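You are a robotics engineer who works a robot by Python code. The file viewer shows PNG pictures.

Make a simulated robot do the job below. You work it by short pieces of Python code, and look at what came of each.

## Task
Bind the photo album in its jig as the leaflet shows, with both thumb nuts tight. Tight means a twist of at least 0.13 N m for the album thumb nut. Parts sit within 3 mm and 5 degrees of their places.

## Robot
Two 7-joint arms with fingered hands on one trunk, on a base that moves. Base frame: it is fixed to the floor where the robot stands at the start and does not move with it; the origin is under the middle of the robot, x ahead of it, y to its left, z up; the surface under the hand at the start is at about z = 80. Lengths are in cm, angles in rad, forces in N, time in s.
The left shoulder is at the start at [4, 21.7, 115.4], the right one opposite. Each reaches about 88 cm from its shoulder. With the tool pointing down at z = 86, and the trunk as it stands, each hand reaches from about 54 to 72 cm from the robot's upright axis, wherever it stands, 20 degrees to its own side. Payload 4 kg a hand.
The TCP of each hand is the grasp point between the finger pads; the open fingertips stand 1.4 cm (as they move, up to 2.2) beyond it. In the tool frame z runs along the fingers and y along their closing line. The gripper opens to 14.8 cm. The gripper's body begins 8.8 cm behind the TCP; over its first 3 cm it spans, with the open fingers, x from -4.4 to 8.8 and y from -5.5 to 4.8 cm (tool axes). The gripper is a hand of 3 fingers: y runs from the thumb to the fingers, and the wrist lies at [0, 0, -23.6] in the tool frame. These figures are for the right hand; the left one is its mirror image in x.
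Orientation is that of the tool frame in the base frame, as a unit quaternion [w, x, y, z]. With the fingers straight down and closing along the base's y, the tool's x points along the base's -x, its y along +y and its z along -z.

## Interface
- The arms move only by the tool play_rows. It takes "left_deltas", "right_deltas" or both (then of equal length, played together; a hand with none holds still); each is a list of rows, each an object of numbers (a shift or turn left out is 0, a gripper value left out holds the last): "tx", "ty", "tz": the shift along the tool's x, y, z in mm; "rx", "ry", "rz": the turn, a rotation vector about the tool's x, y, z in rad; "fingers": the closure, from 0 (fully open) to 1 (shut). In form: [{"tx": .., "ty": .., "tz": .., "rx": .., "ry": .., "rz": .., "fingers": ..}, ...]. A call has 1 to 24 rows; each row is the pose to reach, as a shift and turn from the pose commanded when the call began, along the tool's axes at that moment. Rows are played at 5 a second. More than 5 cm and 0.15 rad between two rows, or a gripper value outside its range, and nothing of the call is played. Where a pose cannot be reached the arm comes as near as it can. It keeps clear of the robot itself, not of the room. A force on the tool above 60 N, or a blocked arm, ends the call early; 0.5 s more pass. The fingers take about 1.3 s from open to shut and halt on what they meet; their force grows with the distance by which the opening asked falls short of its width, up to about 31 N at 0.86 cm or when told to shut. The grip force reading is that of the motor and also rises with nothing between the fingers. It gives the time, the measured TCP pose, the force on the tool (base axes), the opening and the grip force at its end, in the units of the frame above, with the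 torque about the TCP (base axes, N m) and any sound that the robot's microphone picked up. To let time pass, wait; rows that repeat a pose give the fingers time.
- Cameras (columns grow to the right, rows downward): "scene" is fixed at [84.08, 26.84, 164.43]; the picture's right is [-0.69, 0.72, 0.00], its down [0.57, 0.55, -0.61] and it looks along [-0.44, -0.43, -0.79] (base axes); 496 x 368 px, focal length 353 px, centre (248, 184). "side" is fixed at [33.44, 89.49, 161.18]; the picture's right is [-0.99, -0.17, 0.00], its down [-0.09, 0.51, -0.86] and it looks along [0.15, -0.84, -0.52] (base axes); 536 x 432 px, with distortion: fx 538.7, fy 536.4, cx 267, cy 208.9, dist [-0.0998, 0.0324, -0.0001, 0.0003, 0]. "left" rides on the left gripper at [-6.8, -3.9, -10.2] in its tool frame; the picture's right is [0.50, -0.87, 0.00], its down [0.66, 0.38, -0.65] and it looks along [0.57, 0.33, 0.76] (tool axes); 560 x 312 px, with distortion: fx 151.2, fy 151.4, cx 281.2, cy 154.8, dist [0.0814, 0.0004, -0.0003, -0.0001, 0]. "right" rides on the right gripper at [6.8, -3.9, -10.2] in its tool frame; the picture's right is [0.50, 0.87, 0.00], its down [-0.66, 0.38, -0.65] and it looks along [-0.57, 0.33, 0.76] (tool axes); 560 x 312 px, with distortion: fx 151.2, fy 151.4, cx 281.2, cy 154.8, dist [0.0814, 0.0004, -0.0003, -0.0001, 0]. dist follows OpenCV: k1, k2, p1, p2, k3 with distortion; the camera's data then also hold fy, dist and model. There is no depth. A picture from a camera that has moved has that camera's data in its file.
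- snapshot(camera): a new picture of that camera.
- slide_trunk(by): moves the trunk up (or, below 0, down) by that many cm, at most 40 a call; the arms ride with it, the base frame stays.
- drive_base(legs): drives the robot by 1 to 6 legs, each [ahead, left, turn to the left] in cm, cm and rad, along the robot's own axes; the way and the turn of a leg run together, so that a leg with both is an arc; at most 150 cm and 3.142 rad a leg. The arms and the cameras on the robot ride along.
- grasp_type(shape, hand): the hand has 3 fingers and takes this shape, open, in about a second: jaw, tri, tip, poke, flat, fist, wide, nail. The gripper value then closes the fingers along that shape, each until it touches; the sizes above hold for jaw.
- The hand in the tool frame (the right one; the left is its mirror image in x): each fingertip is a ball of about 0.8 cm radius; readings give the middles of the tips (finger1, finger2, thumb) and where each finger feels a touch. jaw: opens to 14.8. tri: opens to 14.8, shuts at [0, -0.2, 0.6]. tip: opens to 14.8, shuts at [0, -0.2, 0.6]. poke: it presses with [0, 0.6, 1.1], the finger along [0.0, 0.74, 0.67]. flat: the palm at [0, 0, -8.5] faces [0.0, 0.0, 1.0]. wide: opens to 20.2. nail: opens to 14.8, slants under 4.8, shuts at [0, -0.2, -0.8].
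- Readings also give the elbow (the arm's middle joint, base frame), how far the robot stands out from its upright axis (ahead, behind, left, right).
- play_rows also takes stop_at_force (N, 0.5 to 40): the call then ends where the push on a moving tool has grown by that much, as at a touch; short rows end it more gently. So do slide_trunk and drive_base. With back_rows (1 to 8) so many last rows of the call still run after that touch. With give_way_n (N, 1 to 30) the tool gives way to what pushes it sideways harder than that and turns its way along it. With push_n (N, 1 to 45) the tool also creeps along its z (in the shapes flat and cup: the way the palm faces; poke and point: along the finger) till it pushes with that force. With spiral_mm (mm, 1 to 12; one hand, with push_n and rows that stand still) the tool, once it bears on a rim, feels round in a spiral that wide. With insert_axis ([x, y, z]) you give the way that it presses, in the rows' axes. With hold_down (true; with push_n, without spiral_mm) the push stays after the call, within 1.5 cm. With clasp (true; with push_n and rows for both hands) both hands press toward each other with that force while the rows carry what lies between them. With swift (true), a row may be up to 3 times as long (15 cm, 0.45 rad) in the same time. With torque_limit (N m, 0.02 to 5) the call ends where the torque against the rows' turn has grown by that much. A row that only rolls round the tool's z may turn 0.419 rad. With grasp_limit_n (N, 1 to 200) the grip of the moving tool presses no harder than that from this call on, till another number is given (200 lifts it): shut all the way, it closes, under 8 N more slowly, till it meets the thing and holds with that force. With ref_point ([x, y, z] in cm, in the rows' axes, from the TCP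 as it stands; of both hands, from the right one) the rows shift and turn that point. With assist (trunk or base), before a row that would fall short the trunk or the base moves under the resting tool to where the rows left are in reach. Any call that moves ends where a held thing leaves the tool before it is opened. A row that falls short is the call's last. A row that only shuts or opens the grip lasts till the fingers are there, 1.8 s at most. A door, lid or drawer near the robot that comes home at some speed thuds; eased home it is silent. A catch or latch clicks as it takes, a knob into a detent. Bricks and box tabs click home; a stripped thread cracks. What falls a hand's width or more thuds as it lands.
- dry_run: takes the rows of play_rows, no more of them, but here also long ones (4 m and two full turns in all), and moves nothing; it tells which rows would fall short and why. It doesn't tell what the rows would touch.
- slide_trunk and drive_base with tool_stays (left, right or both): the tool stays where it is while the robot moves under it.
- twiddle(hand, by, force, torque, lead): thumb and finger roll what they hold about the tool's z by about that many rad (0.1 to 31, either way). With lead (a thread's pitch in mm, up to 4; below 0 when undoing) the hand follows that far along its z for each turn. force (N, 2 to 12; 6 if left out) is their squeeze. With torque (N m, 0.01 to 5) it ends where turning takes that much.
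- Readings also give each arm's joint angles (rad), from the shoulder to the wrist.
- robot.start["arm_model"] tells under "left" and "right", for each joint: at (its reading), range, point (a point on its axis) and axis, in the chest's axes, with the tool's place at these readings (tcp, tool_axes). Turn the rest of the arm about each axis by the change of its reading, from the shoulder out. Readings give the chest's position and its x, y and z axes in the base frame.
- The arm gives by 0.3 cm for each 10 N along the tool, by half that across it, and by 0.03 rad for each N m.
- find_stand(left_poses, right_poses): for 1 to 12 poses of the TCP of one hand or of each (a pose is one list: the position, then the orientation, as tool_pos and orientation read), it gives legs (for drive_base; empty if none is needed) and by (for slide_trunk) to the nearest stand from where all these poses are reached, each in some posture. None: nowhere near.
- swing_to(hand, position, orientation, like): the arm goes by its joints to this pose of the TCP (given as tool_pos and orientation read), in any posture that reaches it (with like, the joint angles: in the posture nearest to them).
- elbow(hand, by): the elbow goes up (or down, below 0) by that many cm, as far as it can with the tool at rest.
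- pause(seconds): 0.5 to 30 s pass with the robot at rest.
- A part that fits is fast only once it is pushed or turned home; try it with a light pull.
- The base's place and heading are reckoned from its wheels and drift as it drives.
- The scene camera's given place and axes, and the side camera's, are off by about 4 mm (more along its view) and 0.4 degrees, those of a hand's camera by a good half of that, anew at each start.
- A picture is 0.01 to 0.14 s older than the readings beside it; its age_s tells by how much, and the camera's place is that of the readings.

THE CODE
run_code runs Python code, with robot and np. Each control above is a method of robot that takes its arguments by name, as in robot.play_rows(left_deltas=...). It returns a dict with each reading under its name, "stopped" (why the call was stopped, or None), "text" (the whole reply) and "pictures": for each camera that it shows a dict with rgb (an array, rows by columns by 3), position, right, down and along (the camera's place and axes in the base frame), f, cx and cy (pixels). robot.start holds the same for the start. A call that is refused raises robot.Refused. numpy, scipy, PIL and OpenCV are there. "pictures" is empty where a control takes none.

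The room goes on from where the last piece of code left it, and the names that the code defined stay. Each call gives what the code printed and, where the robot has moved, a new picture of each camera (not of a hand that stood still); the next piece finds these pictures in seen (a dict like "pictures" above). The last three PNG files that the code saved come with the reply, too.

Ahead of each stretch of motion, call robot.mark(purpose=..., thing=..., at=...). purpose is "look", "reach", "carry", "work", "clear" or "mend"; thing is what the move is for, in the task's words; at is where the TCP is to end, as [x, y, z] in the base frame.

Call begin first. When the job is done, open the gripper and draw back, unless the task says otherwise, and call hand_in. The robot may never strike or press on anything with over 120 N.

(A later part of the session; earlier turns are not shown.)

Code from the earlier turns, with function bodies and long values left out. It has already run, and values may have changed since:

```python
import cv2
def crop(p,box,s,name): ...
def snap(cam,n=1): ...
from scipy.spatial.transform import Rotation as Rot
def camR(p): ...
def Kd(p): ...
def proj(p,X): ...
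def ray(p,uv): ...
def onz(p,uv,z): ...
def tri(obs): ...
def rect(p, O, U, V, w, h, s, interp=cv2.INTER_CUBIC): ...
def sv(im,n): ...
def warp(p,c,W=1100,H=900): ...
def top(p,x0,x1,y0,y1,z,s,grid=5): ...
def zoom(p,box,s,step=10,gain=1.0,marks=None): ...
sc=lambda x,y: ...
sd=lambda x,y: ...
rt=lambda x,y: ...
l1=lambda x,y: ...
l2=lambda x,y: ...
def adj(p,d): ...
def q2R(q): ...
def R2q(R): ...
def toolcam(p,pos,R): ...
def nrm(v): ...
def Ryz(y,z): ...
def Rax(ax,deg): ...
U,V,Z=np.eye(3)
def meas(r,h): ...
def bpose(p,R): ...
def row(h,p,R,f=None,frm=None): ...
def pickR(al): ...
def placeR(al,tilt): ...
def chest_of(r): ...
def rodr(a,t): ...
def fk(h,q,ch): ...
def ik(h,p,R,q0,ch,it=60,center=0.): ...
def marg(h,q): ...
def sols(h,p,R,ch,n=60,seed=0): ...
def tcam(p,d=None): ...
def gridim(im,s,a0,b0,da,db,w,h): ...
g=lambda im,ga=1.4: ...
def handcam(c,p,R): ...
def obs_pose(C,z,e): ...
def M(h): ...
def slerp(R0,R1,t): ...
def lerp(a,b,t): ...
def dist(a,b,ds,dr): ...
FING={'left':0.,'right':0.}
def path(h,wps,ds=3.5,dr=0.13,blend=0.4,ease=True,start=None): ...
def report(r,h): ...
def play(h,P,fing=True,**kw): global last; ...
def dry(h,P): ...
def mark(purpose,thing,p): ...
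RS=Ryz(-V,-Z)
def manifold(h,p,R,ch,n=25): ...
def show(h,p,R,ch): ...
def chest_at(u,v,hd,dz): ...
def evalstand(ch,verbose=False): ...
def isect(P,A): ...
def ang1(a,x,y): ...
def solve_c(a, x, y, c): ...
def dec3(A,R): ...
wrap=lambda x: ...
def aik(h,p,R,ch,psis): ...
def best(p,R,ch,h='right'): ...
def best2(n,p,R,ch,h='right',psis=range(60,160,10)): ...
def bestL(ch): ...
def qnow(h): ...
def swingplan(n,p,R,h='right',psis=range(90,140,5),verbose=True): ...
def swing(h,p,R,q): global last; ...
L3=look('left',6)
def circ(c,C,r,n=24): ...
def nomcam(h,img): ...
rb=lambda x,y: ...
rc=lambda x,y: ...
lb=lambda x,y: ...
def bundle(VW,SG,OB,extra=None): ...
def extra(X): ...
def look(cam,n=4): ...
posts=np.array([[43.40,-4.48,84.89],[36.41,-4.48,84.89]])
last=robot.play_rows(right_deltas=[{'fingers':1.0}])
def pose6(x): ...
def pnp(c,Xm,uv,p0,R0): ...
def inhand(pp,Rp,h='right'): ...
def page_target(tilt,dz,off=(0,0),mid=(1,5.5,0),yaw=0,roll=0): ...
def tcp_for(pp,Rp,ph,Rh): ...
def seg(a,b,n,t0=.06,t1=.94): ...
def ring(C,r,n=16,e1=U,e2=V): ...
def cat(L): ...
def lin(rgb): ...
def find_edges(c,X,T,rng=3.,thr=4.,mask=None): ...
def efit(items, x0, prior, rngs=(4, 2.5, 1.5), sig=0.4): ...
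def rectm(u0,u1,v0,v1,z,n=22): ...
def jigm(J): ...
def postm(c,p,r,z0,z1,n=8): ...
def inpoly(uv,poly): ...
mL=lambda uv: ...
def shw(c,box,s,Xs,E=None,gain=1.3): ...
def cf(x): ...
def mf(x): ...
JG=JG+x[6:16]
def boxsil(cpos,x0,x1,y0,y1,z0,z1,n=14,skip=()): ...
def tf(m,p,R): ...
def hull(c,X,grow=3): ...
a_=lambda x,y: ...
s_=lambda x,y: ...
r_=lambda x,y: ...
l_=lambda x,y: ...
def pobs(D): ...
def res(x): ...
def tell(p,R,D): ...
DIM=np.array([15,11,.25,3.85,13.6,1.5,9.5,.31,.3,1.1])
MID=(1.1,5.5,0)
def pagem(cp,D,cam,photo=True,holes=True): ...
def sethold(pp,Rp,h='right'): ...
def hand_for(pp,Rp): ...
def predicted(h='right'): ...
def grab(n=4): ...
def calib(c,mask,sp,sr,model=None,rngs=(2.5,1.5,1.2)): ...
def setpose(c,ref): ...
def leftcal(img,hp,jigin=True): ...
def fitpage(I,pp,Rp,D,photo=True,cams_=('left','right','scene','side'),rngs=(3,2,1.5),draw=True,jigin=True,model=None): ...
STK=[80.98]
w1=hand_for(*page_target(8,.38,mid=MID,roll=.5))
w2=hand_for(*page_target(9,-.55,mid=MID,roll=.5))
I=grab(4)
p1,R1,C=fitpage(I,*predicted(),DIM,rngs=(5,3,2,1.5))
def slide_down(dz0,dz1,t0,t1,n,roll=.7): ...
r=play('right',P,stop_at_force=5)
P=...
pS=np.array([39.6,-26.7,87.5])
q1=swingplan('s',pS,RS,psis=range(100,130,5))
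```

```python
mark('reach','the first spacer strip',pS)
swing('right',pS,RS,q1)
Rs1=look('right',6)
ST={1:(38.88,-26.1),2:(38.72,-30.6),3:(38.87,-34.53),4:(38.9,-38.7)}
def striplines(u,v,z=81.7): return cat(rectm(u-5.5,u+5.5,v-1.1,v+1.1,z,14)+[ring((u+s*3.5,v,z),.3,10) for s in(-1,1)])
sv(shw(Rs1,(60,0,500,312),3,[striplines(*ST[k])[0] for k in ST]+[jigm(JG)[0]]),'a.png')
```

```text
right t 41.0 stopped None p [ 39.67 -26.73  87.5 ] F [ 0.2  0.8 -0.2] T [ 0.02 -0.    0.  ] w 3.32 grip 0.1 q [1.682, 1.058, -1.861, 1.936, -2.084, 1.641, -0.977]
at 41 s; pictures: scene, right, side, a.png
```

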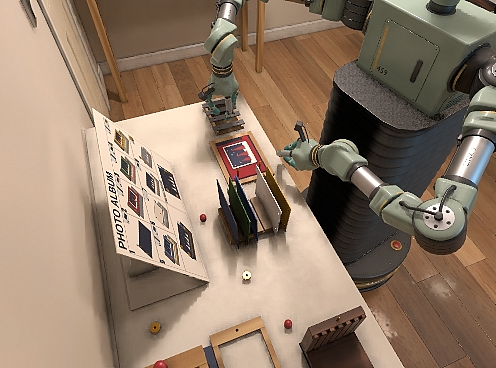

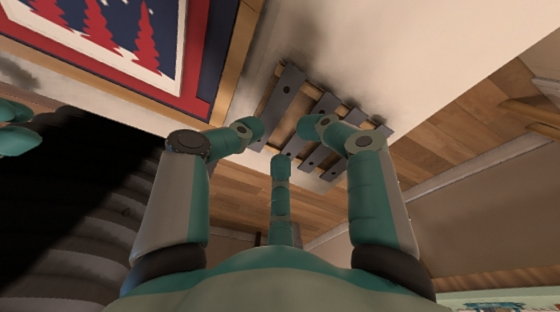

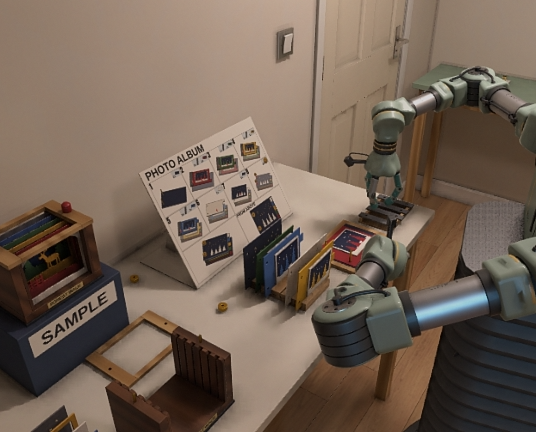

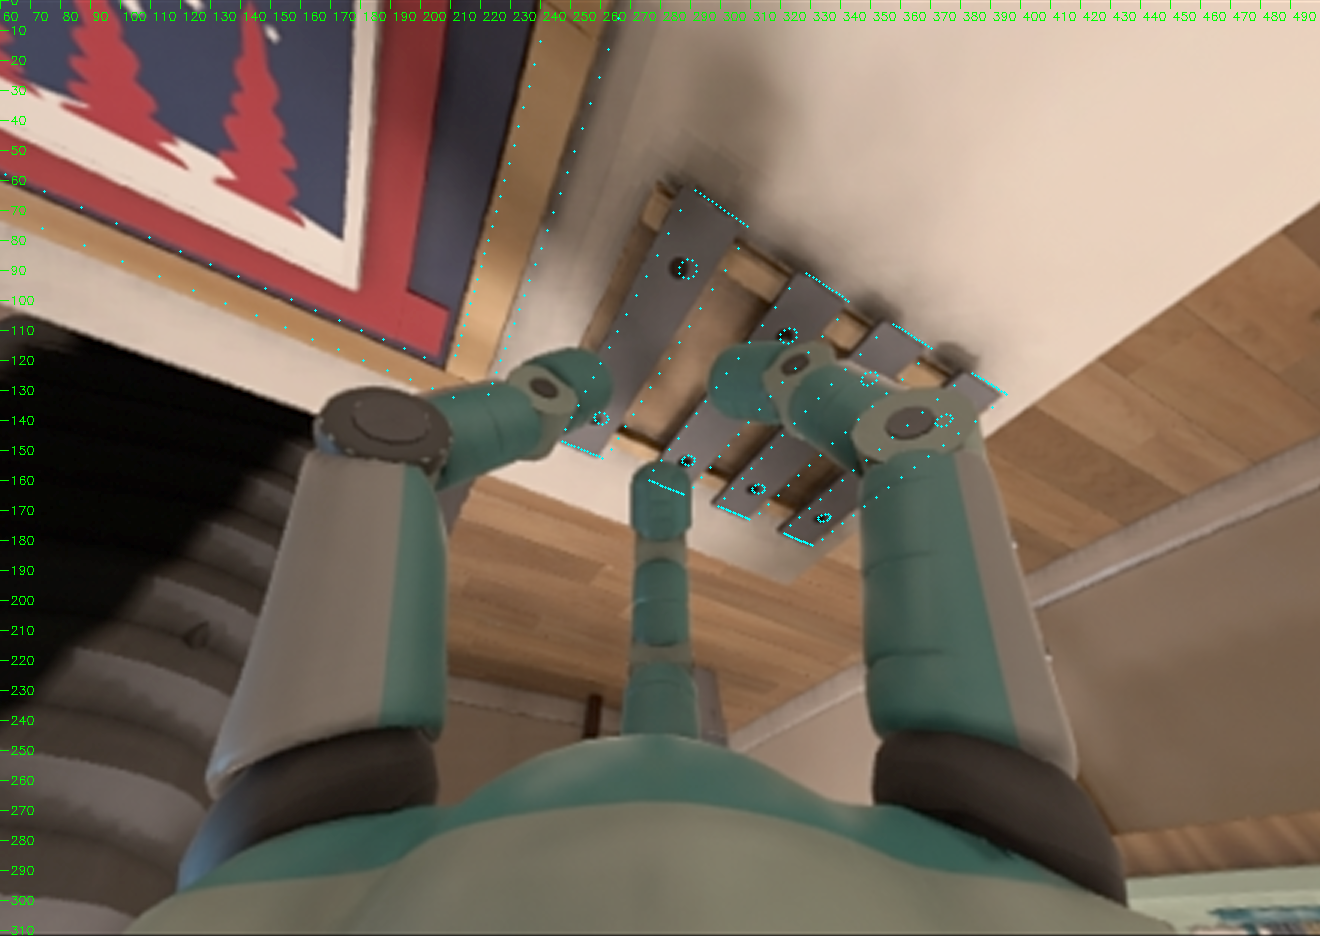

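```python
def tipmask(c,h='right',rad=1.15):
    # hand silhouette from the tip readings and a rough finger model
    p,R=M(h); polys=[]
    for t in np.array(last[h+'_fingertips']):
        r=np.hypot(*t[:2]); e=np.r_[t[:2]/r,0]
        J=[t,e*(r+1.25-(r-1.3)*.24)+[0,0,t[2]-1.75],e*(4.75+(r-1.3)*.33)+[0,0,-3.7],e*3.5+[0,0,-9]]
        for a,b in zip(J[:-1],J[1:]):
            pts=np.vstack([circ(c,p+R@a,rad,10),circ(c,p+R@b,rad,10)]); pts=pts[np.isfinite(pts).all(1)]
            polys.append(cv2.convexHull(np.float32(np.clip(pts,-2000,2000)))[:,0])
    m=np.zeros((312,560),np.uint8)
    for q in polys: cv2.fillConvexPoly(m,np.int32(q),1)
    m[240:,110:450]=1
    return lambda uv:m[np.clip(uv[:,1].round().astype(int),0,311),np.clip(uv[:,0].round().astype(int),0,559)]==0
TS=.3
def stripm(cp,holes=True,n=16):
    # strip frame: x along its length, y across, origin mid-thickness
    L=boxsil(cp,-5.5,5.5,-1.1,1.1,-TS/2,TS/2,n=n)
    L=[(L[0][0][::3],L[0][1][::3]),(L[1][0][::3],L[1][1][::3])]+L[2:]
    if holes: L+=[ring((s*3.5,0,TS/2),.3,14) for s in(-1,1)]
    return cat(L)
def fitstrips(c,keys,z0=81.55,jig=True,init=(0,0,0)):
    mk=tipmask(c); n=len(keys)
    cf=lambda x:adj(c,x[:6])
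    def sp(x,i): k=keys[i]; return np.array([ST[k][0]+x[7+3*i],ST[k][1]+x[8+3*i],z0+x[6]]),Rax(Z,np.degrees(x[9+3*i])+SY[k])
    items=[(cf,lambda x,i=i:tf(stripm(c['position']-[*ST[keys[i]],z0]),*sp(x,i)),mk) for i in range(n)]
    if jig: items.append((cf,lambda x:cat([seg((JG[0]+2.7,JG[3],JG[4]),(JG[1],JG[3],JG[4]),20),seg((JG[5],JG[8],JG[9]),(JG[6],JG[8],JG[9]),20),seg((JG[5],JG[7],JG[9]),(JG[5],JG[8],JG[9]),20)]),mk))
    x0=np.zeros(7+3*n); x0[:3]=init
    x,inf=efit(items,x0,lambda x:np.r_[x[:3]/.3,x[3:6]/.005,x[6]/.08,(x[7:].reshape(-1,3)/[.1,.1,.015]).ravel()],rngs=(3.5,2.5,1.5))
    print(inf['n'],inf['med'],inf['inl'],'cam',x[:3].round(2),np.degrees(x[3:6]).round(2))
    sv(shw(cf(x),(170,20,420,200),5,[it[1](x)[0][e[2]] for it,e in zip(items,inf['E'])]),'a.png')
    out={}
    for i,k in enumerate(keys): p,R=sp(x,i); out[k]=(p,R); print(k,p.round(2),round(np.degrees(np.arctan2(R[1,0],R[0,0])),2))
    return out,x[:6]
SY={k:0. for k in ST}
SP,dc=fitstrips(Rs1,[1,2,3,4],init=(0,-.15,0))
```

```text
224 0.21 0.82 cam [ 0.04 -0.23 -0.02] [ 0.02 -0.47 -0.33]
1 [ 38.94 -25.98  81.55] -0.49
2 [ 38.78 -30.63  81.55] -0.09
3 [ 38.95 -34.4   81.55] -0.46
4 [ 38.93 -38.67  81.55] -1.34
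at 41 s; pictures: a.png
```

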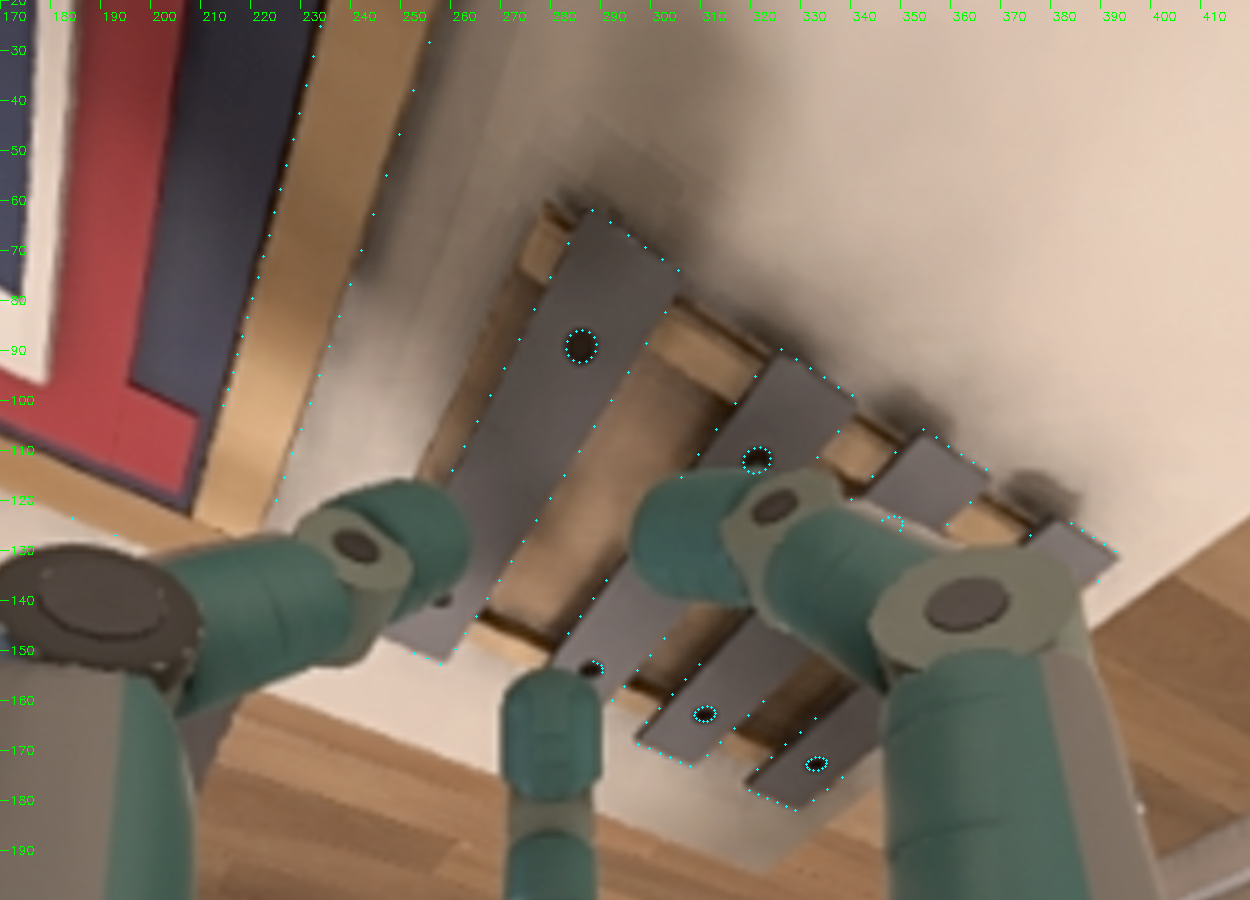

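```python
for k in SP: ST[k]=tuple(SP[k][0][:2]); SY[k]=np.degrees(np.arctan2(SP[k][1][1,0],SP[k][1][0,0]))
def true_hand(d,h='right'):
    p,R=M(h); c=p+R@np.array([6.8 if h=='right' else -6.8,-3.9,-10.2]); dR=Rot.from_rotvec(d[3:]).as_matrix()
    return c+d[:3]+dR@(p-c),dR@R
def cmd_for(pt,Rt,d,h='right'):
    p,R=M(h); p1,R1=true_hand(d,h); return p+R@(R1.T@(pt-p1)),R@R1.T@Rt
ps,Rs=SP[1]
pG,RG=cmd_for(ps+Rs@[.3,-.62,.70],Rs@RS,dc); print(pG)
mark('reach','the first spacer strip',pG)
r=play('right',path('right',[(pG+[0,0,2.2],RG,.716),(pG,RG,.716)],ds=1.0),stop_at_force=4)
print(last['right_fingertips'])
sv(zoom(look('right',2),(190,40,380,200),5,gain=1.4),'a.png')
if not r['stopped']:
    last=robot.play_rows(right_deltas=[{'fingers':1.0}],grasp_limit_n=10); FING['right']=1.; report(last,'right'); print(last['right_fingertips'])
    sv(zoom(look('right',2),(190,40,380,200),5,gain=1.4),'b.png')
```

```text
[ 39.081 -26.424  82.333]
right t 44.1 stopped None p [ 38.96 -26.47  82.21] F [-0.1 -0.   0.8] T [ 0.02 -0.    0.  ] w 4.18 grip 0.0 q [1.559, 1.044, -1.868, 1.929, -2.138, 1.529, -0.901]
    right joints allow a turn about the tool's z of : [4.363, -2.269]
   err [-0.12 -0.04 -0.12] [-0.14 -0.27  0.21]
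[[2.47, 1.46, 0.67], [-2.51, 1.46, 0.61], [-0.03, -2.77, 0.61]]
right t 45.4 stopped None p [ 39.03 -26.36  82.31] F [-0.4 -0.1  0.3] T [-0.01 -0.03  0.02] w 2.71 grip 8.9 q [1.559, 1.04, -1.868, 1.927, -2.138, 1.529, -0.901]
    left_mean force : [0.11, -0.06, 0.24]
    right_mean force : [0.03, 0.1, 0.45]
    right_touch : [[1.29, 0.23, 0.66], None, [-0.09, -2.03, 0.57]]
    right joints allow a turn about the tool's z of : [4.363, -2.269]
[[1.34, 0.91, 0.65], [-1.82, 1.06, 0.55], [0.0, -2.63, 0.65]]
at 45 s; pictures: scene, right, side, a.png, b.png
```

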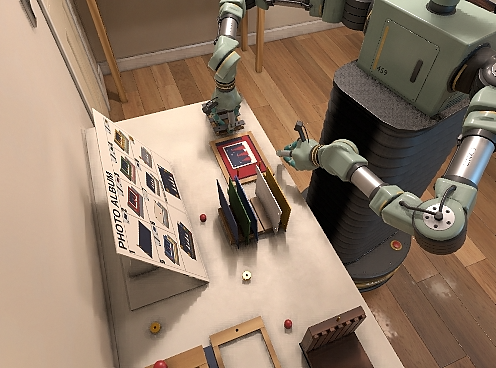

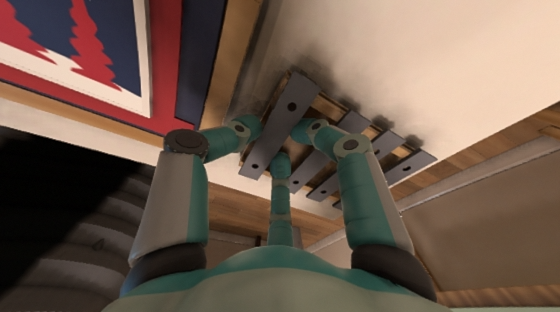

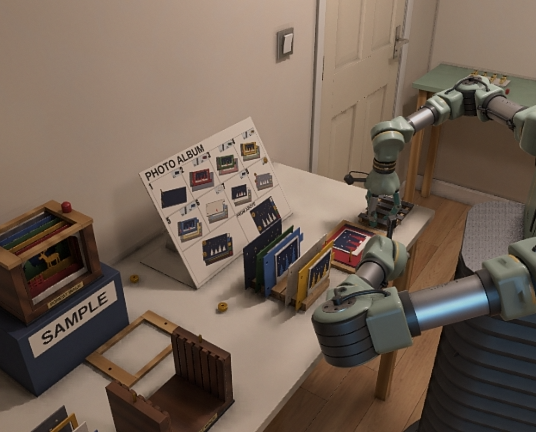

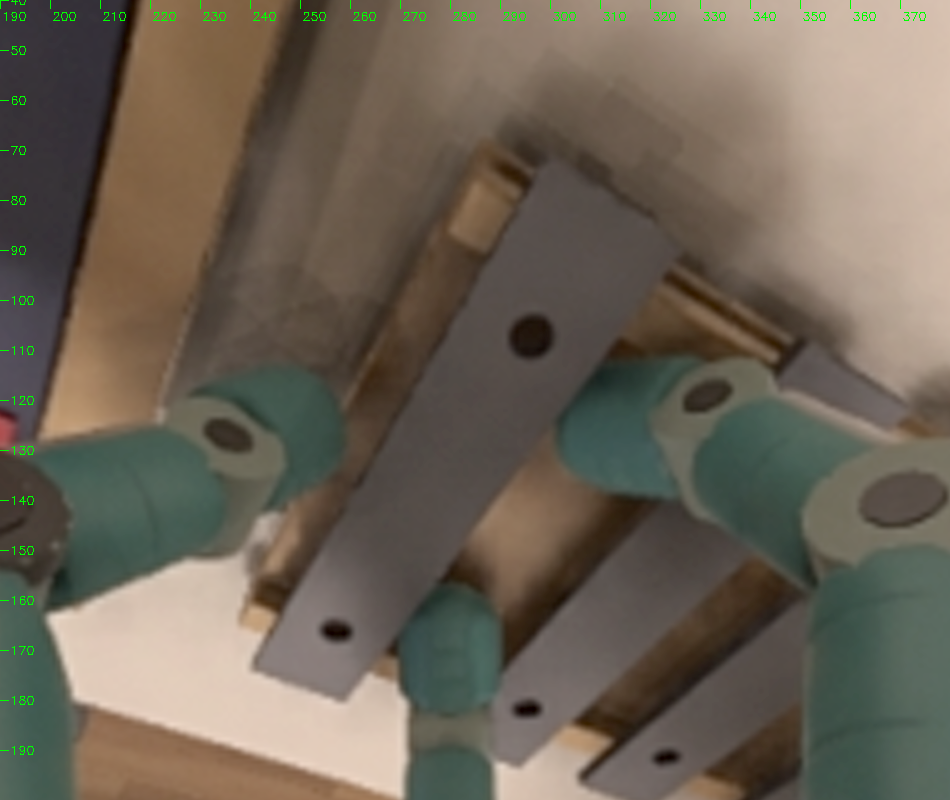

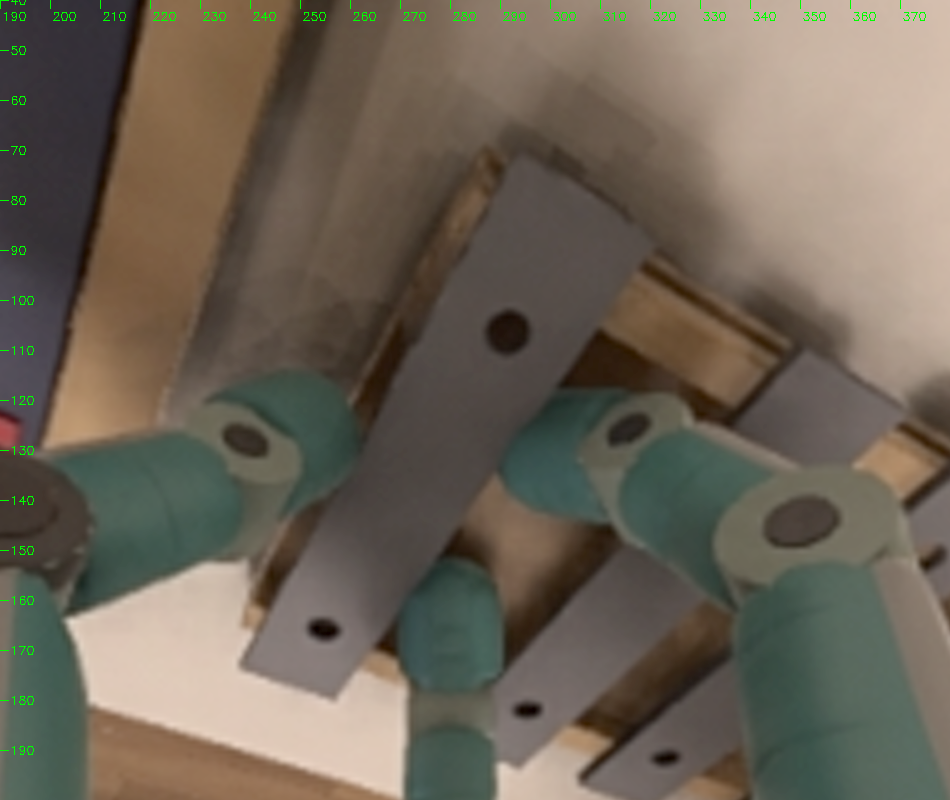

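```python
def fitstrip_hand(c,p0,R0,draw='a.png',rngs=(4,3,2,1.5),mk=None):
    mk=mk or tipmask(c,rad=1.05); cp=R0.T@(c['position']-p0)
    pg=lambda x:(p0+x[:3],Rot.from_rotvec(x[3:]).as_matrix()@R0)
    x,inf=efit([(lambda x:c,lambda x:tf(stripm(cp),*pg(x)),mk)],np.zeros(6),lambda x:np.r_[x[:3]/.3,x[3:]/.08],rngs=rngs)
    print('strip fit',inf['n'],inf['med'],inf['inl'],'sd',inf['sd'][:3].round(2),np.degrees(inf['sd'][3:]).round(1))
    if draw: sv(shw(c,(200,40,360,200),5,[tf(stripm(cp),*pg(x))[0][inf['E'][0][2]]],gain=1.4),draw)
    return pg(x)
def eul(R): return Rot.from_matrix(R).as_euler('xyz',degrees=True).round(1)
p0,R0=M('right')
mark('carry','the first spacer strip',p0+[0,0,3])
play('right',path('right',[(p0+[0,0,3],R0)],ds=.8)); print(last['right_fingertips'])
c=look('right',4); pr,Rr=M('right')
ps,Rs=fitstrip_hand(c,pr+Rr@[-.3,-.85,.7],Rr@RS.T@Rax(Z,1.5)); print(Rr.T@(ps-pr),eul(Rs))
```

```text
right t 47.0 stopped None p [ 39.03 -26.3   85.4 ] F [ 0.1 -0.6  0.8] T [-0.01  0.03  0.  ] w 2.52 grip 10.5 q [1.623, 1.052, -1.854, 1.941, -2.103, 1.599, -0.942]
    right_touch : [[0.89, 0.08, 0.58], [-1.03, 0.14, 0.4], [-0.01, -2.1, 0.59]]
    right joints allow a turn about the tool's z of : [4.538, -2.094]
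   err [0.01 0.06 0.09] [ 0.4   0.32 -0.  ]
[[0.92, 0.74, 0.53], [-1.16, 0.69, 0.4], [0.0, -2.63, 0.65]]
strip fit 54 0.25 0.76 sd [0.02 0.02 0.06] [1.8 0.5 0.2]
[-0.289 -1.118  0.378] [-2.3 -1.1 -0.3]
at 47 s; pictures: scene, right, side, a.png
```

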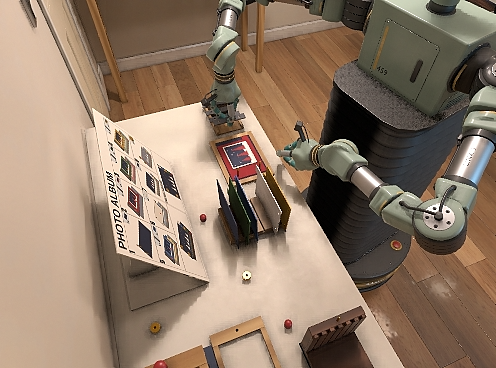

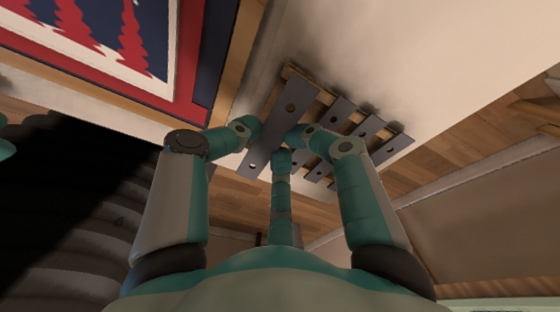

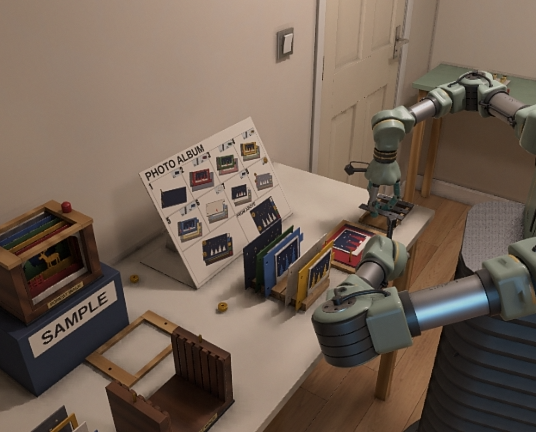

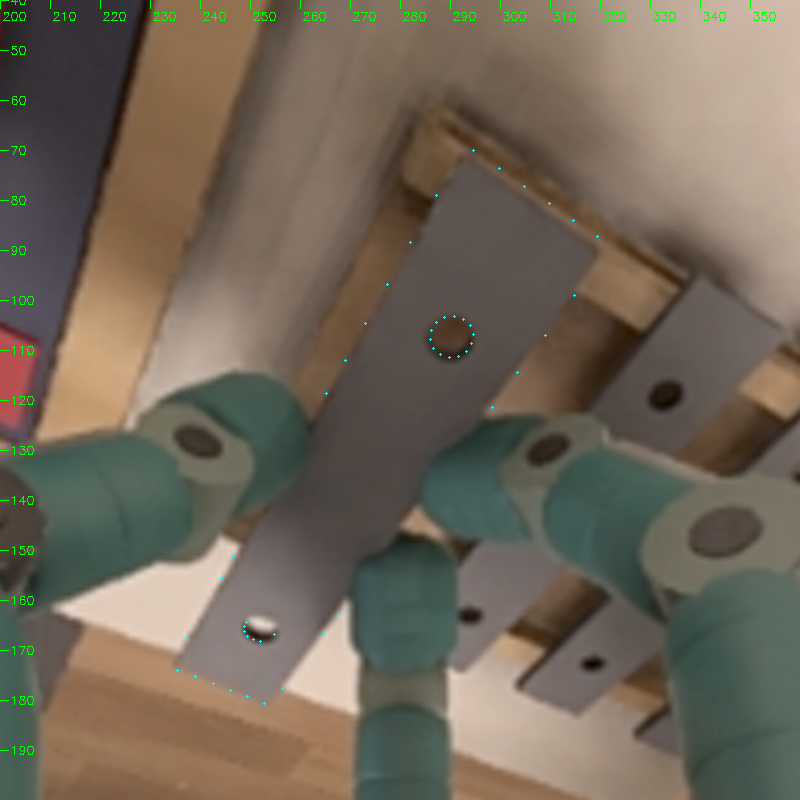

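```python
ps=pr+Rr@[-.33,-1.05,.55]; Rs=Rax(Z,-.3)@Rr@RS.T
ptrue,Rtrue=true_hand(dc); dR=Rtrue@Rr.T
sethold(ptrue+dR@(ps-pr),dR@Rs)
def strip_target(dz,off=(0,0)): return posts.mean(0)+[off[0],off[1],dz],np.eye(3)
pH,RH=hand_for(*strip_target(.8)); print(pH)
P=path('right',[((39.5,-22,89),RH),(pH+[0,-1,2.8],RH),(pH,RH)],ds=2.6)
if dry('right',P):
    mark('carry','the first spacer strip',pH); play('right',P); print(last['right_fingertips'])
I={c:look(c,5) for c in ('left','right','scene','side')}
sv(zoom(I['left'],(0,0,290,180),5,gain=1.4),'a.png'); sv(zoom(I['right'],(150,0,420,230),5,gain=1.4),'b.png')
```

```text
[40.133 -5.352 86.315]
dry: 11 every row is in reach
right t 50.5 stopped None p [40.21 -5.31 86.05] F [0.1 0.5 0.2] T [-0.02  0.01 -0.03] w 2.55 grip 10.1 q [1.576, 0.52, -1.758, 1.742, -2.101, 1.662, -0.642]
    right_touch : [[0.89, 0.1, 0.5], [-1.17, 0.15, 0.48], [0.01, -2.08, 0.55]]
    right joints allow a turn about the tool's z of : [4.189, -2.443]
   err [ 0.08  0.04 -0.27] [ 0.01 -0.36 -0.22]
[[0.85, 0.66, 0.36], [-1.16, 0.64, 0.38], [0.0, -2.63, 0.65]]
at 51 s; pictures: scene, right, side, a.png, b.png
```

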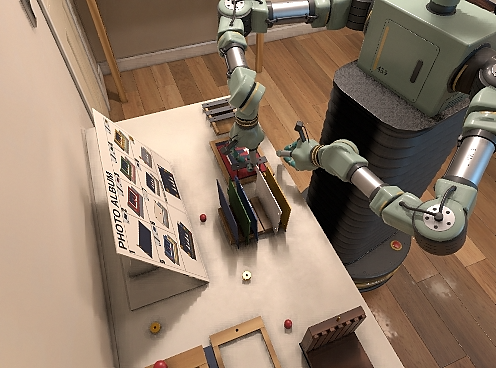

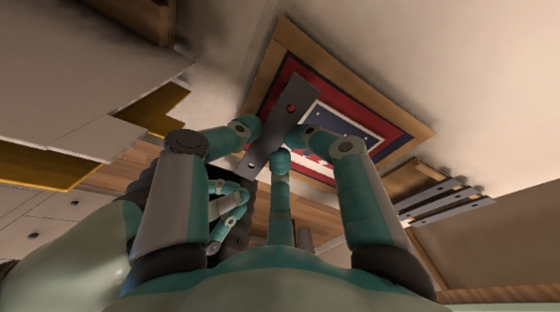

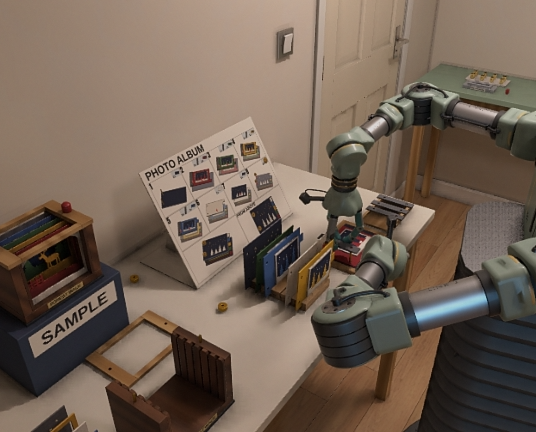

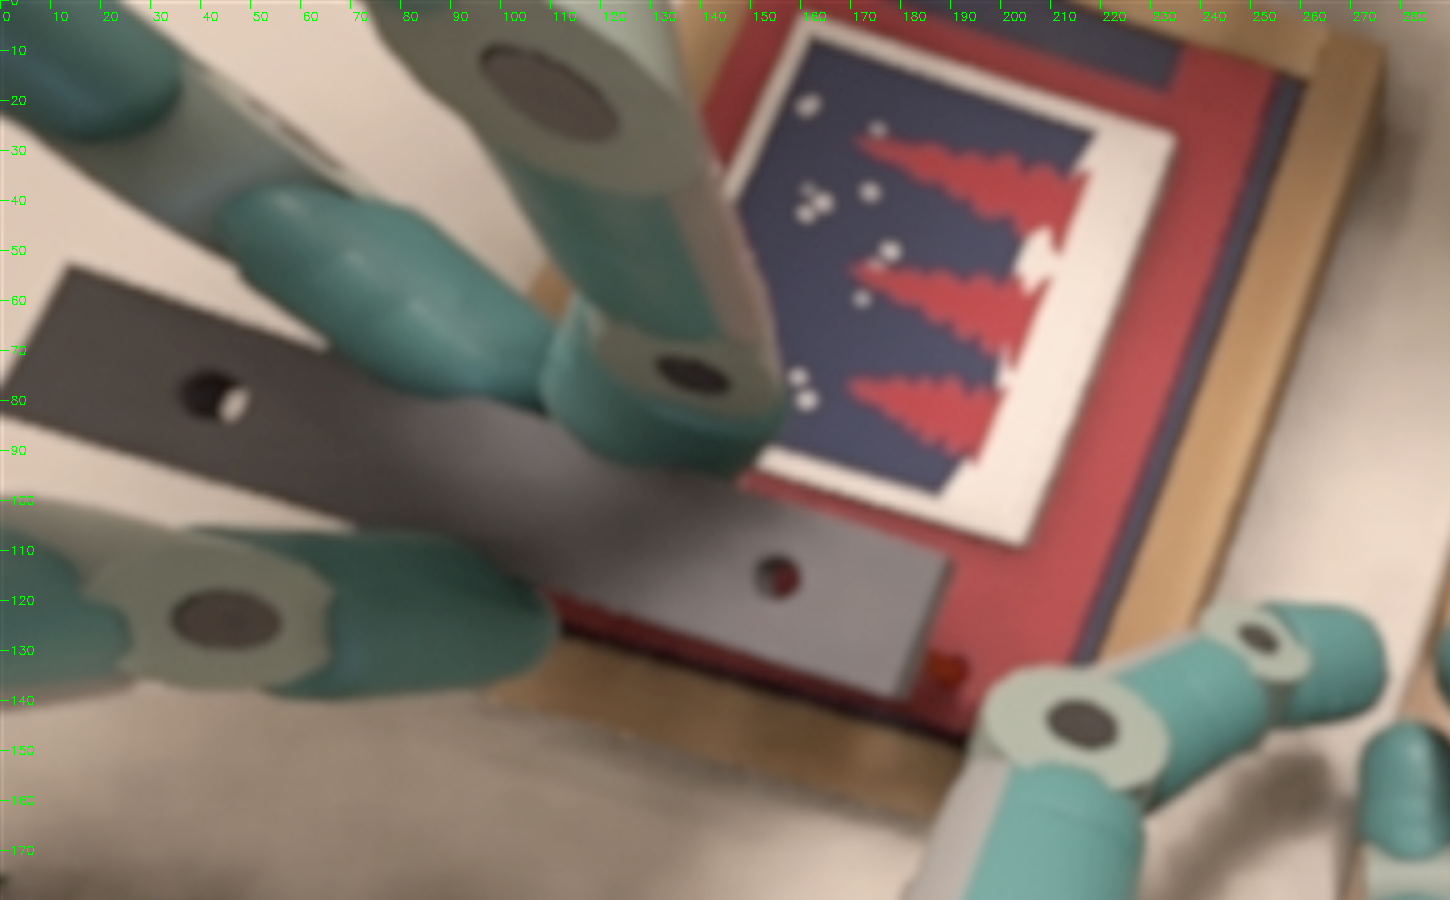

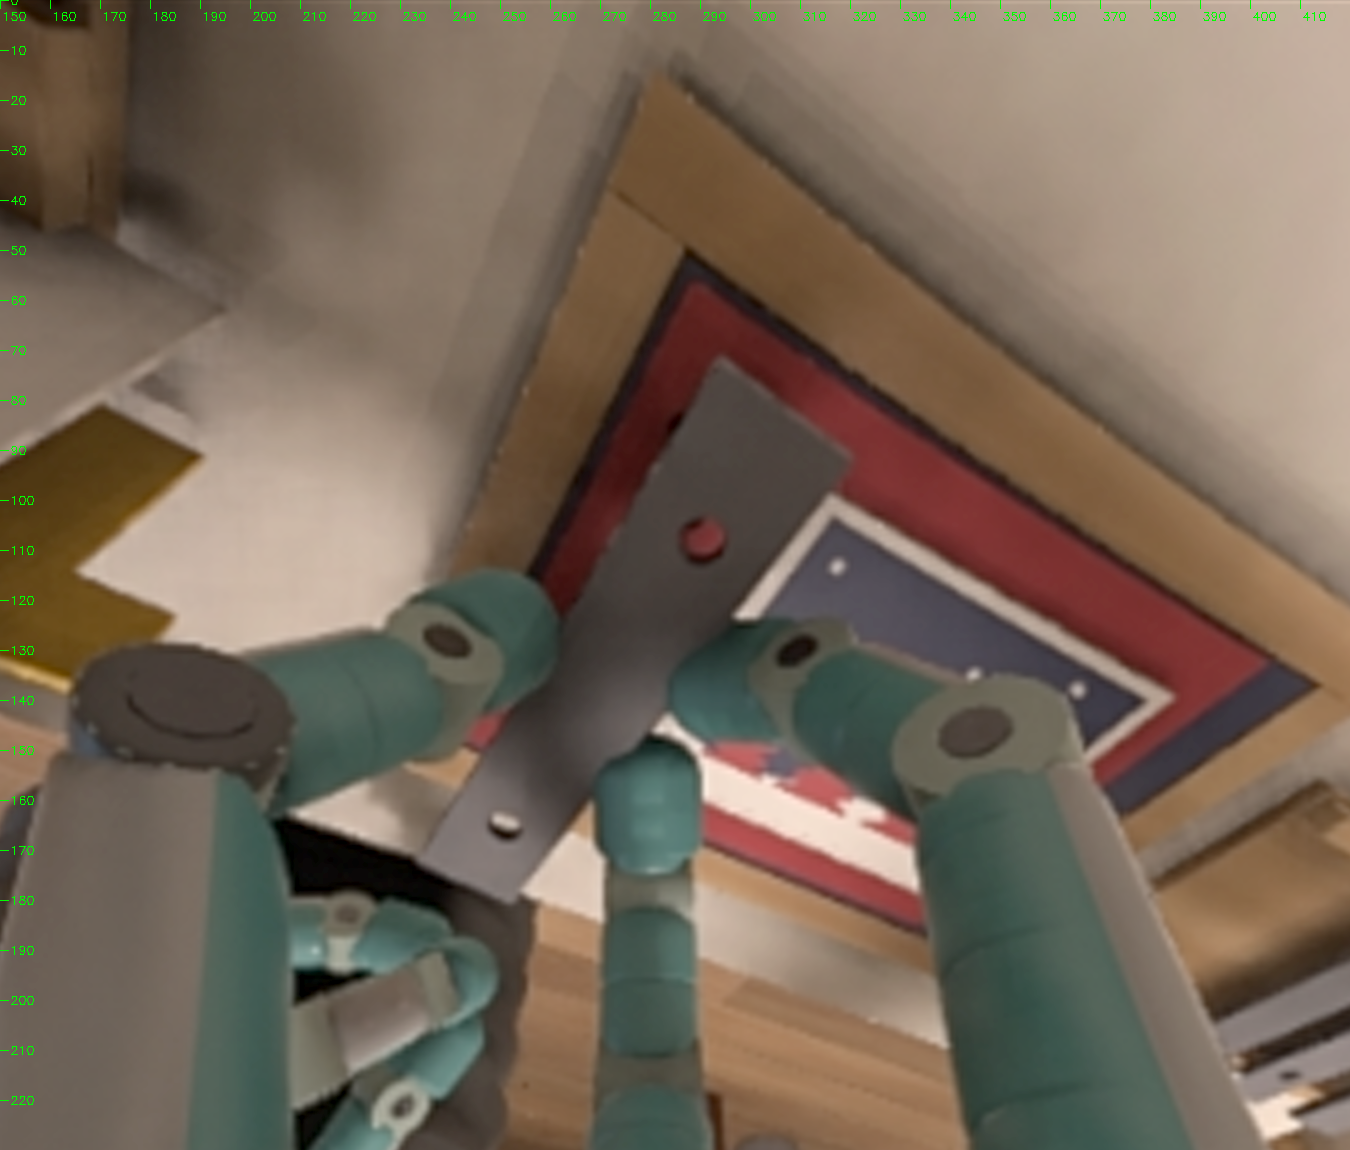

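```python
def handmask(c,h='right',rad=1.1,pose=None,own=False):
    p,R=pose or M(h); m=np.zeros(c['rgb'].shape[:2],np.uint8)
    for t in np.array(last[h+'_fingertips']):
        r=np.hypot(*t[:2]); e=np.r_[t[:2]/r,0]
        J=[t,e*(r+1.25-(r-1.3)*.24)+[0,0,t[2]-1.75],e*(4.75+(r-1.3)*.33)+[0,0,-3.7],e*3.5+[0,0,-9]]
        for a,b in zip(J[:-1],J[1:]):
            for k in np.linspace(0,1,8):
                pts=circ(c,p+R@(a+(b-a)*k),rad,12)
                if np.isfinite(pts).all() and np.abs(pts).max()<1500: cv2.fillConvexPoly(m,np.int32(cv2.convexHull(np.float32(pts))[:,0]),1)
    if own: m[240:,110:450]=1
    H,W=m.shape
    return lambda uv:m[np.clip(uv[:,1].round().astype(int),0,H-1),np.clip(uv[:,0].round().astype(int),0,W-1)]==0
def stackbox(): return np.array([[a,b,z] for a in(34.3,45.5) for b in(-3.3,-19.7) for z in(81.2,STK[0])])
def jigvis(c):
    # jig edges that face away from the stack's cover are kept; outer top edges only where no side face shows
    cp=c['position']; u0,u1,v0,v1,z=JG[5:]; L=rectm(*JG[:5],n=30)
    if cp[1]<v0+1.5: L.append(seg((u0,v0,z),(u1,v0,z),24))
    if cp[0]<u1+1: L.append(seg((u1,v0,z),(u1,v1,z),24))
    if cp[1]>v1: L.append(seg((u0,v1,z),(u1,v1,z),24))
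    L.append(seg((u0,v0,z),(u0,v1,z),24))
    return cat(L)
def fitstrip(I,p0,R0,rngs=(4,3,2,1.5)):
    cL=setpose(I['left'],LCUR[0]); cR=I['right']
    box=np.array([[a,b,z] for a in(-5.6,5.6) for b in(-1.2,1.2) for z in(-.2,.2)])@R0.T+p0
    pg=lambda x:(p0+x[:3],Rot.from_rotvec(x[3:6]).as_matrix()@R0)
    cfs=[lambda x:adj(cL,x[6:12]),lambda x:adj(cR,x[12:18])]; items=[]
    for cf,c,own in zip(cfs,(cL,cR),(False,True)):
        hm=handmask(c,own=own); mk=hm if own else (lambda uv,hm=hm:hm(uv)&mL(uv)); hp=hull(c,box,5); hs=hull(c,stackbox(),1.5); cp=R0.T@(c['position']-p0); jm=jigvis(c)
        items.append((cf,lambda x,cp=cp:tf(stripm(cp),*pg(x)),mk))
        items.append((cf,lambda x,jm=jm:jm,lambda uv,mk=mk,hp=hp,hs=hs:mk(uv)&~inpoly(uv,hp)&~inpoly(uv,hs)))
    x0=np.zeros(18); x0[12:15]=DS[:3]; x0[15:]=DS[3:]
    x,inf=efit(items,x0,lambda x:np.r_[x[:3]/.3,x[3:6]/.06,x[6:9]/.04,x[9:12]/.0012,x[12:15]/.3,x[15:]/.006],rngs=rngs)
    p,R=pg(x); H=np.array([p+R@[s*3.5,0,0] for s in(1,-1)])
    print('fit',inf['n'],inf['med'],inf['inl'],'dL',x[6:9].round(2),'dR',x[12:15].round(2),np.degrees(x[15:]).round(2),'tipsL',proj(cfs[0](x),posts).round(1).tolist())
    print('holes - tips',(H-posts).round(2).tolist(),eul(R),'sd',inf['sd'][:3].round(2))
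    Xs=[it[1](x)[0][e[2]] for it,e in zip(items,inf['E'])]
    sv(np.vstack([shw(cfs[0](x),(0,30,280,175),5,Xs[:2]+[posts],gain=1.4),shw(cfs[1](x),(170,20,450,190),5,Xs[2:]+[posts],gain=1.4)]),'a.png')
    return p,R,x
LCUR=[leftcal(L3,[(0,0),(75,0),(75,90),(0,110)])]; DS=dc.copy()
tellS=lambda p,R:print('pred',(np.array([p+R@[s*3.5,0,0] for s in(1,-1)])-posts).round(2).tolist(),eul(R))
tellS(*predicted())
ps,Rs,x=fitstrip(I,*predicted())
```

```text
left cal [0.01 0.03 0.04] [-0.01  0.01  0.  ] 112 0.09 tips [[57.1, 87.9], [162.0, 119.5]]
pred [[0.1, 0.03, 0.56], [0.08, 0.04, 0.51]] [ 0.  -0.4 -0.2]
fit 243 0.13 0.85 dL [ 0.01  0.01 -0.02] dR [ 0.08 -0.41 -0.07] [ 0.29 -0.04  0.15] tipsL [[57.0, 87.5], [162.0, 119.2]]
holes - tips [[-0.0, -0.17, 0.51], [-0.02, -0.01, 0.47]] [-4.2 -0.3 -1.4] sd [0.02 0.01 0.03]
at 51 s; pictures: a.png
```

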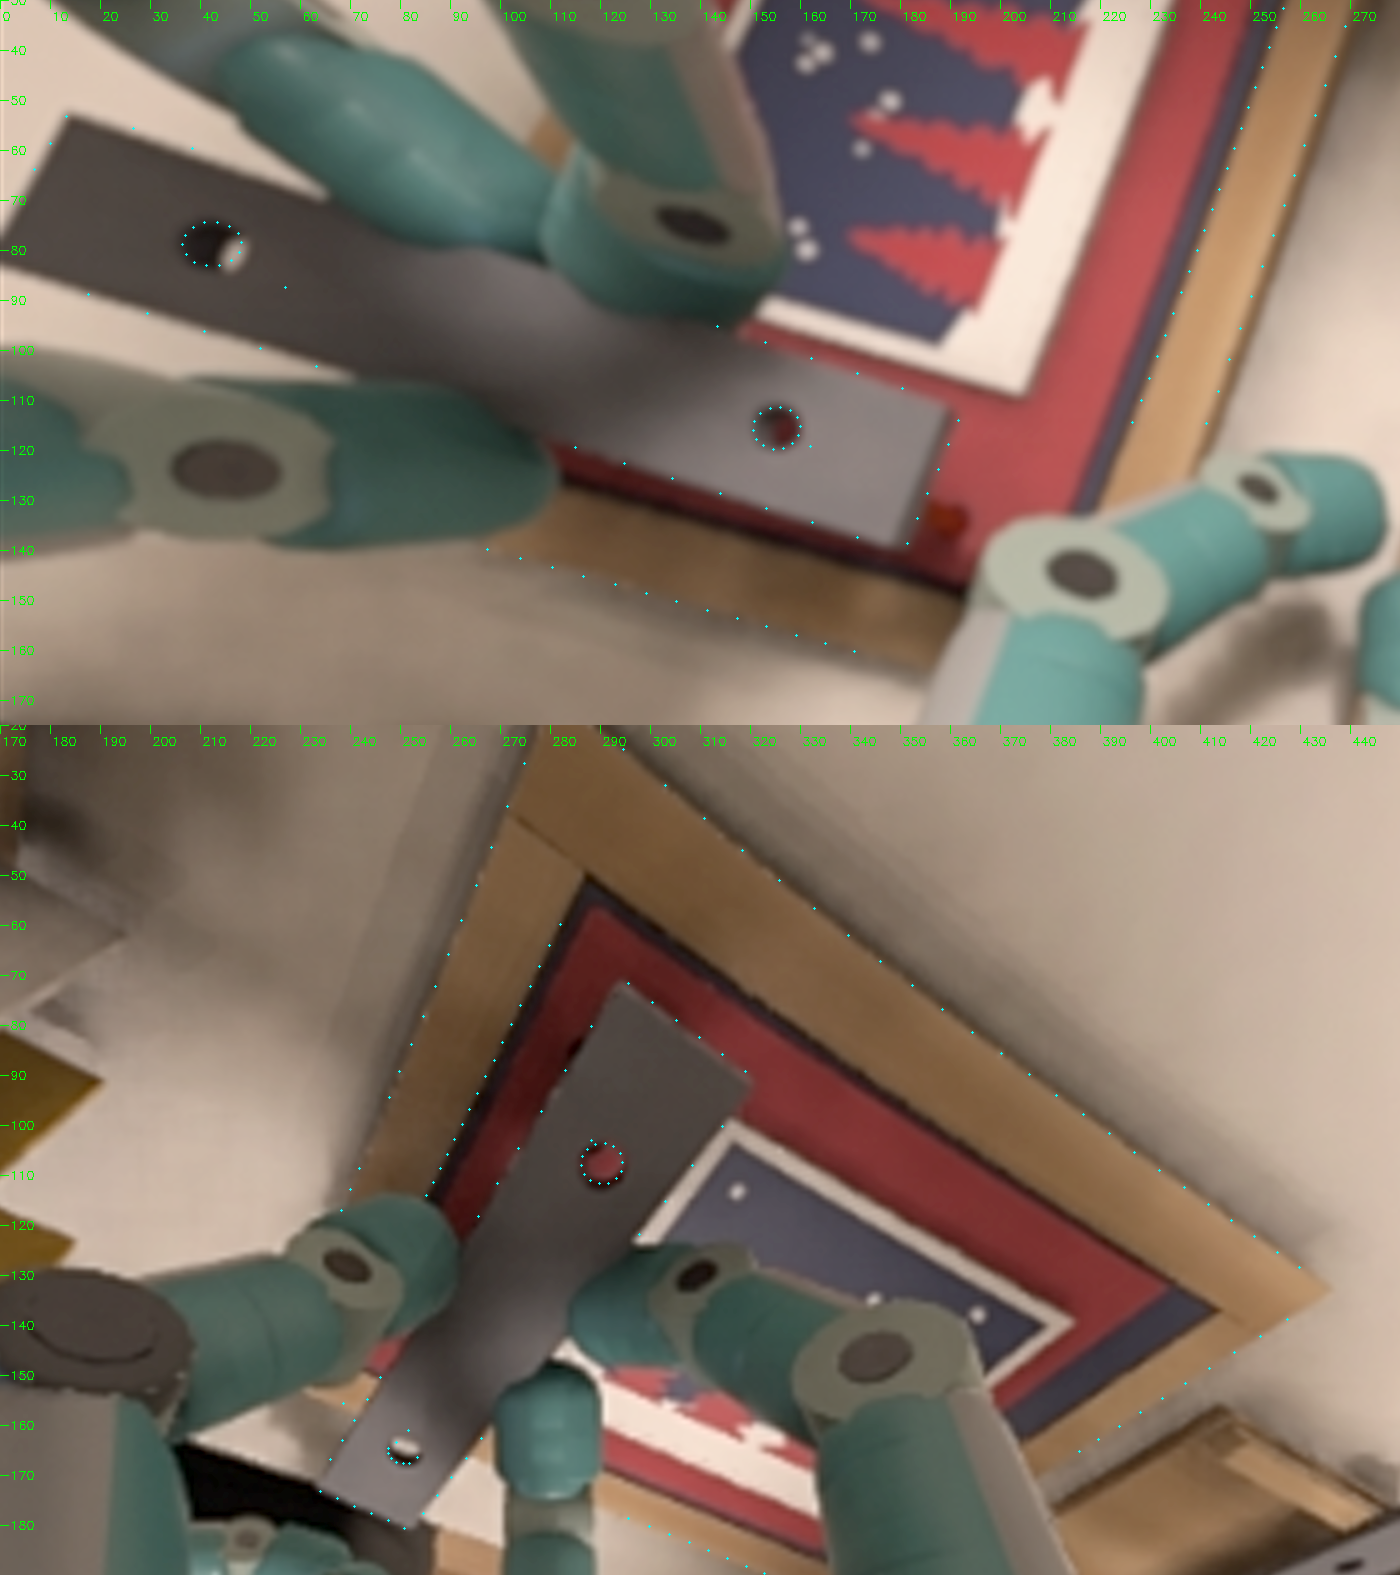

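```python
def strip_down(ps,Rs,dz_end,hover=.4):
    e=Rot.from_matrix(Rs).as_euler('xyz'); Rl=Rot.from_euler('xyz',[0,e[1],e[2]]).as_matrix()
    sethold(ps,Rl); w1=hand_for(*strip_target(hover)); w2=hand_for(*strip_target(-.5)); w3=hand_for(*strip_target(dz_end))
    mark('carry','the spacer strip',w3[0])
    P=[(*w1,1.),(*w1,1.)]+path('right',[w2],ds=.3,start=(*w1,1.),ease=False)+path('right',[w3],ds=.5,start=(*w2,1.),ease=False)
    return play('right',P,stop_at_force=2.5)
r=strip_down(ps,Rs,-2.7); print(last['right_fingertips'])
sv(np.vstack([zoom(look('left',3),(0,30,280,175),5,gain=1.4),zoom(look('right',3),(170,20,450,190),5,gain=1.4)]),'a.png')
```

```text
right t 52.8 stopped stopped in row 9 (right hand): the force on the tool changed by as much as was asked; the commanded pose now lies on the row's line, as far along as the tool got p [40.14 -5.38 84.9 ] F [0.2 2.1 1.2] T [-0.   -0.02 -0.01] w 2.55 grip 9.7 q [1.557, 0.517, -1.766, 1.731, -2.108, 1.641, -0.66]
    right_touch : [[0.88, 0.06, 0.48], [-1.19, 0.1, 0.4], [0.02, -2.13, 0.62]]
    right joints allow a turn about the tool's z of : [4.189, -2.443]
    stopped in row 9 (right hand) : the force on the tool changed by as much as was asked; the commanded pose now lies on the row's line, as far along as the tool got
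   err [-0.11 -0.16  2.04] [ 0.09 -0.12 -0.17]
[[0.85, 0.66, 0.36], [-1.16, 0.64, 0.38], [0.0, -2.63, 0.65]]
at 53 s; pictures: scene, right, side, a.png
```

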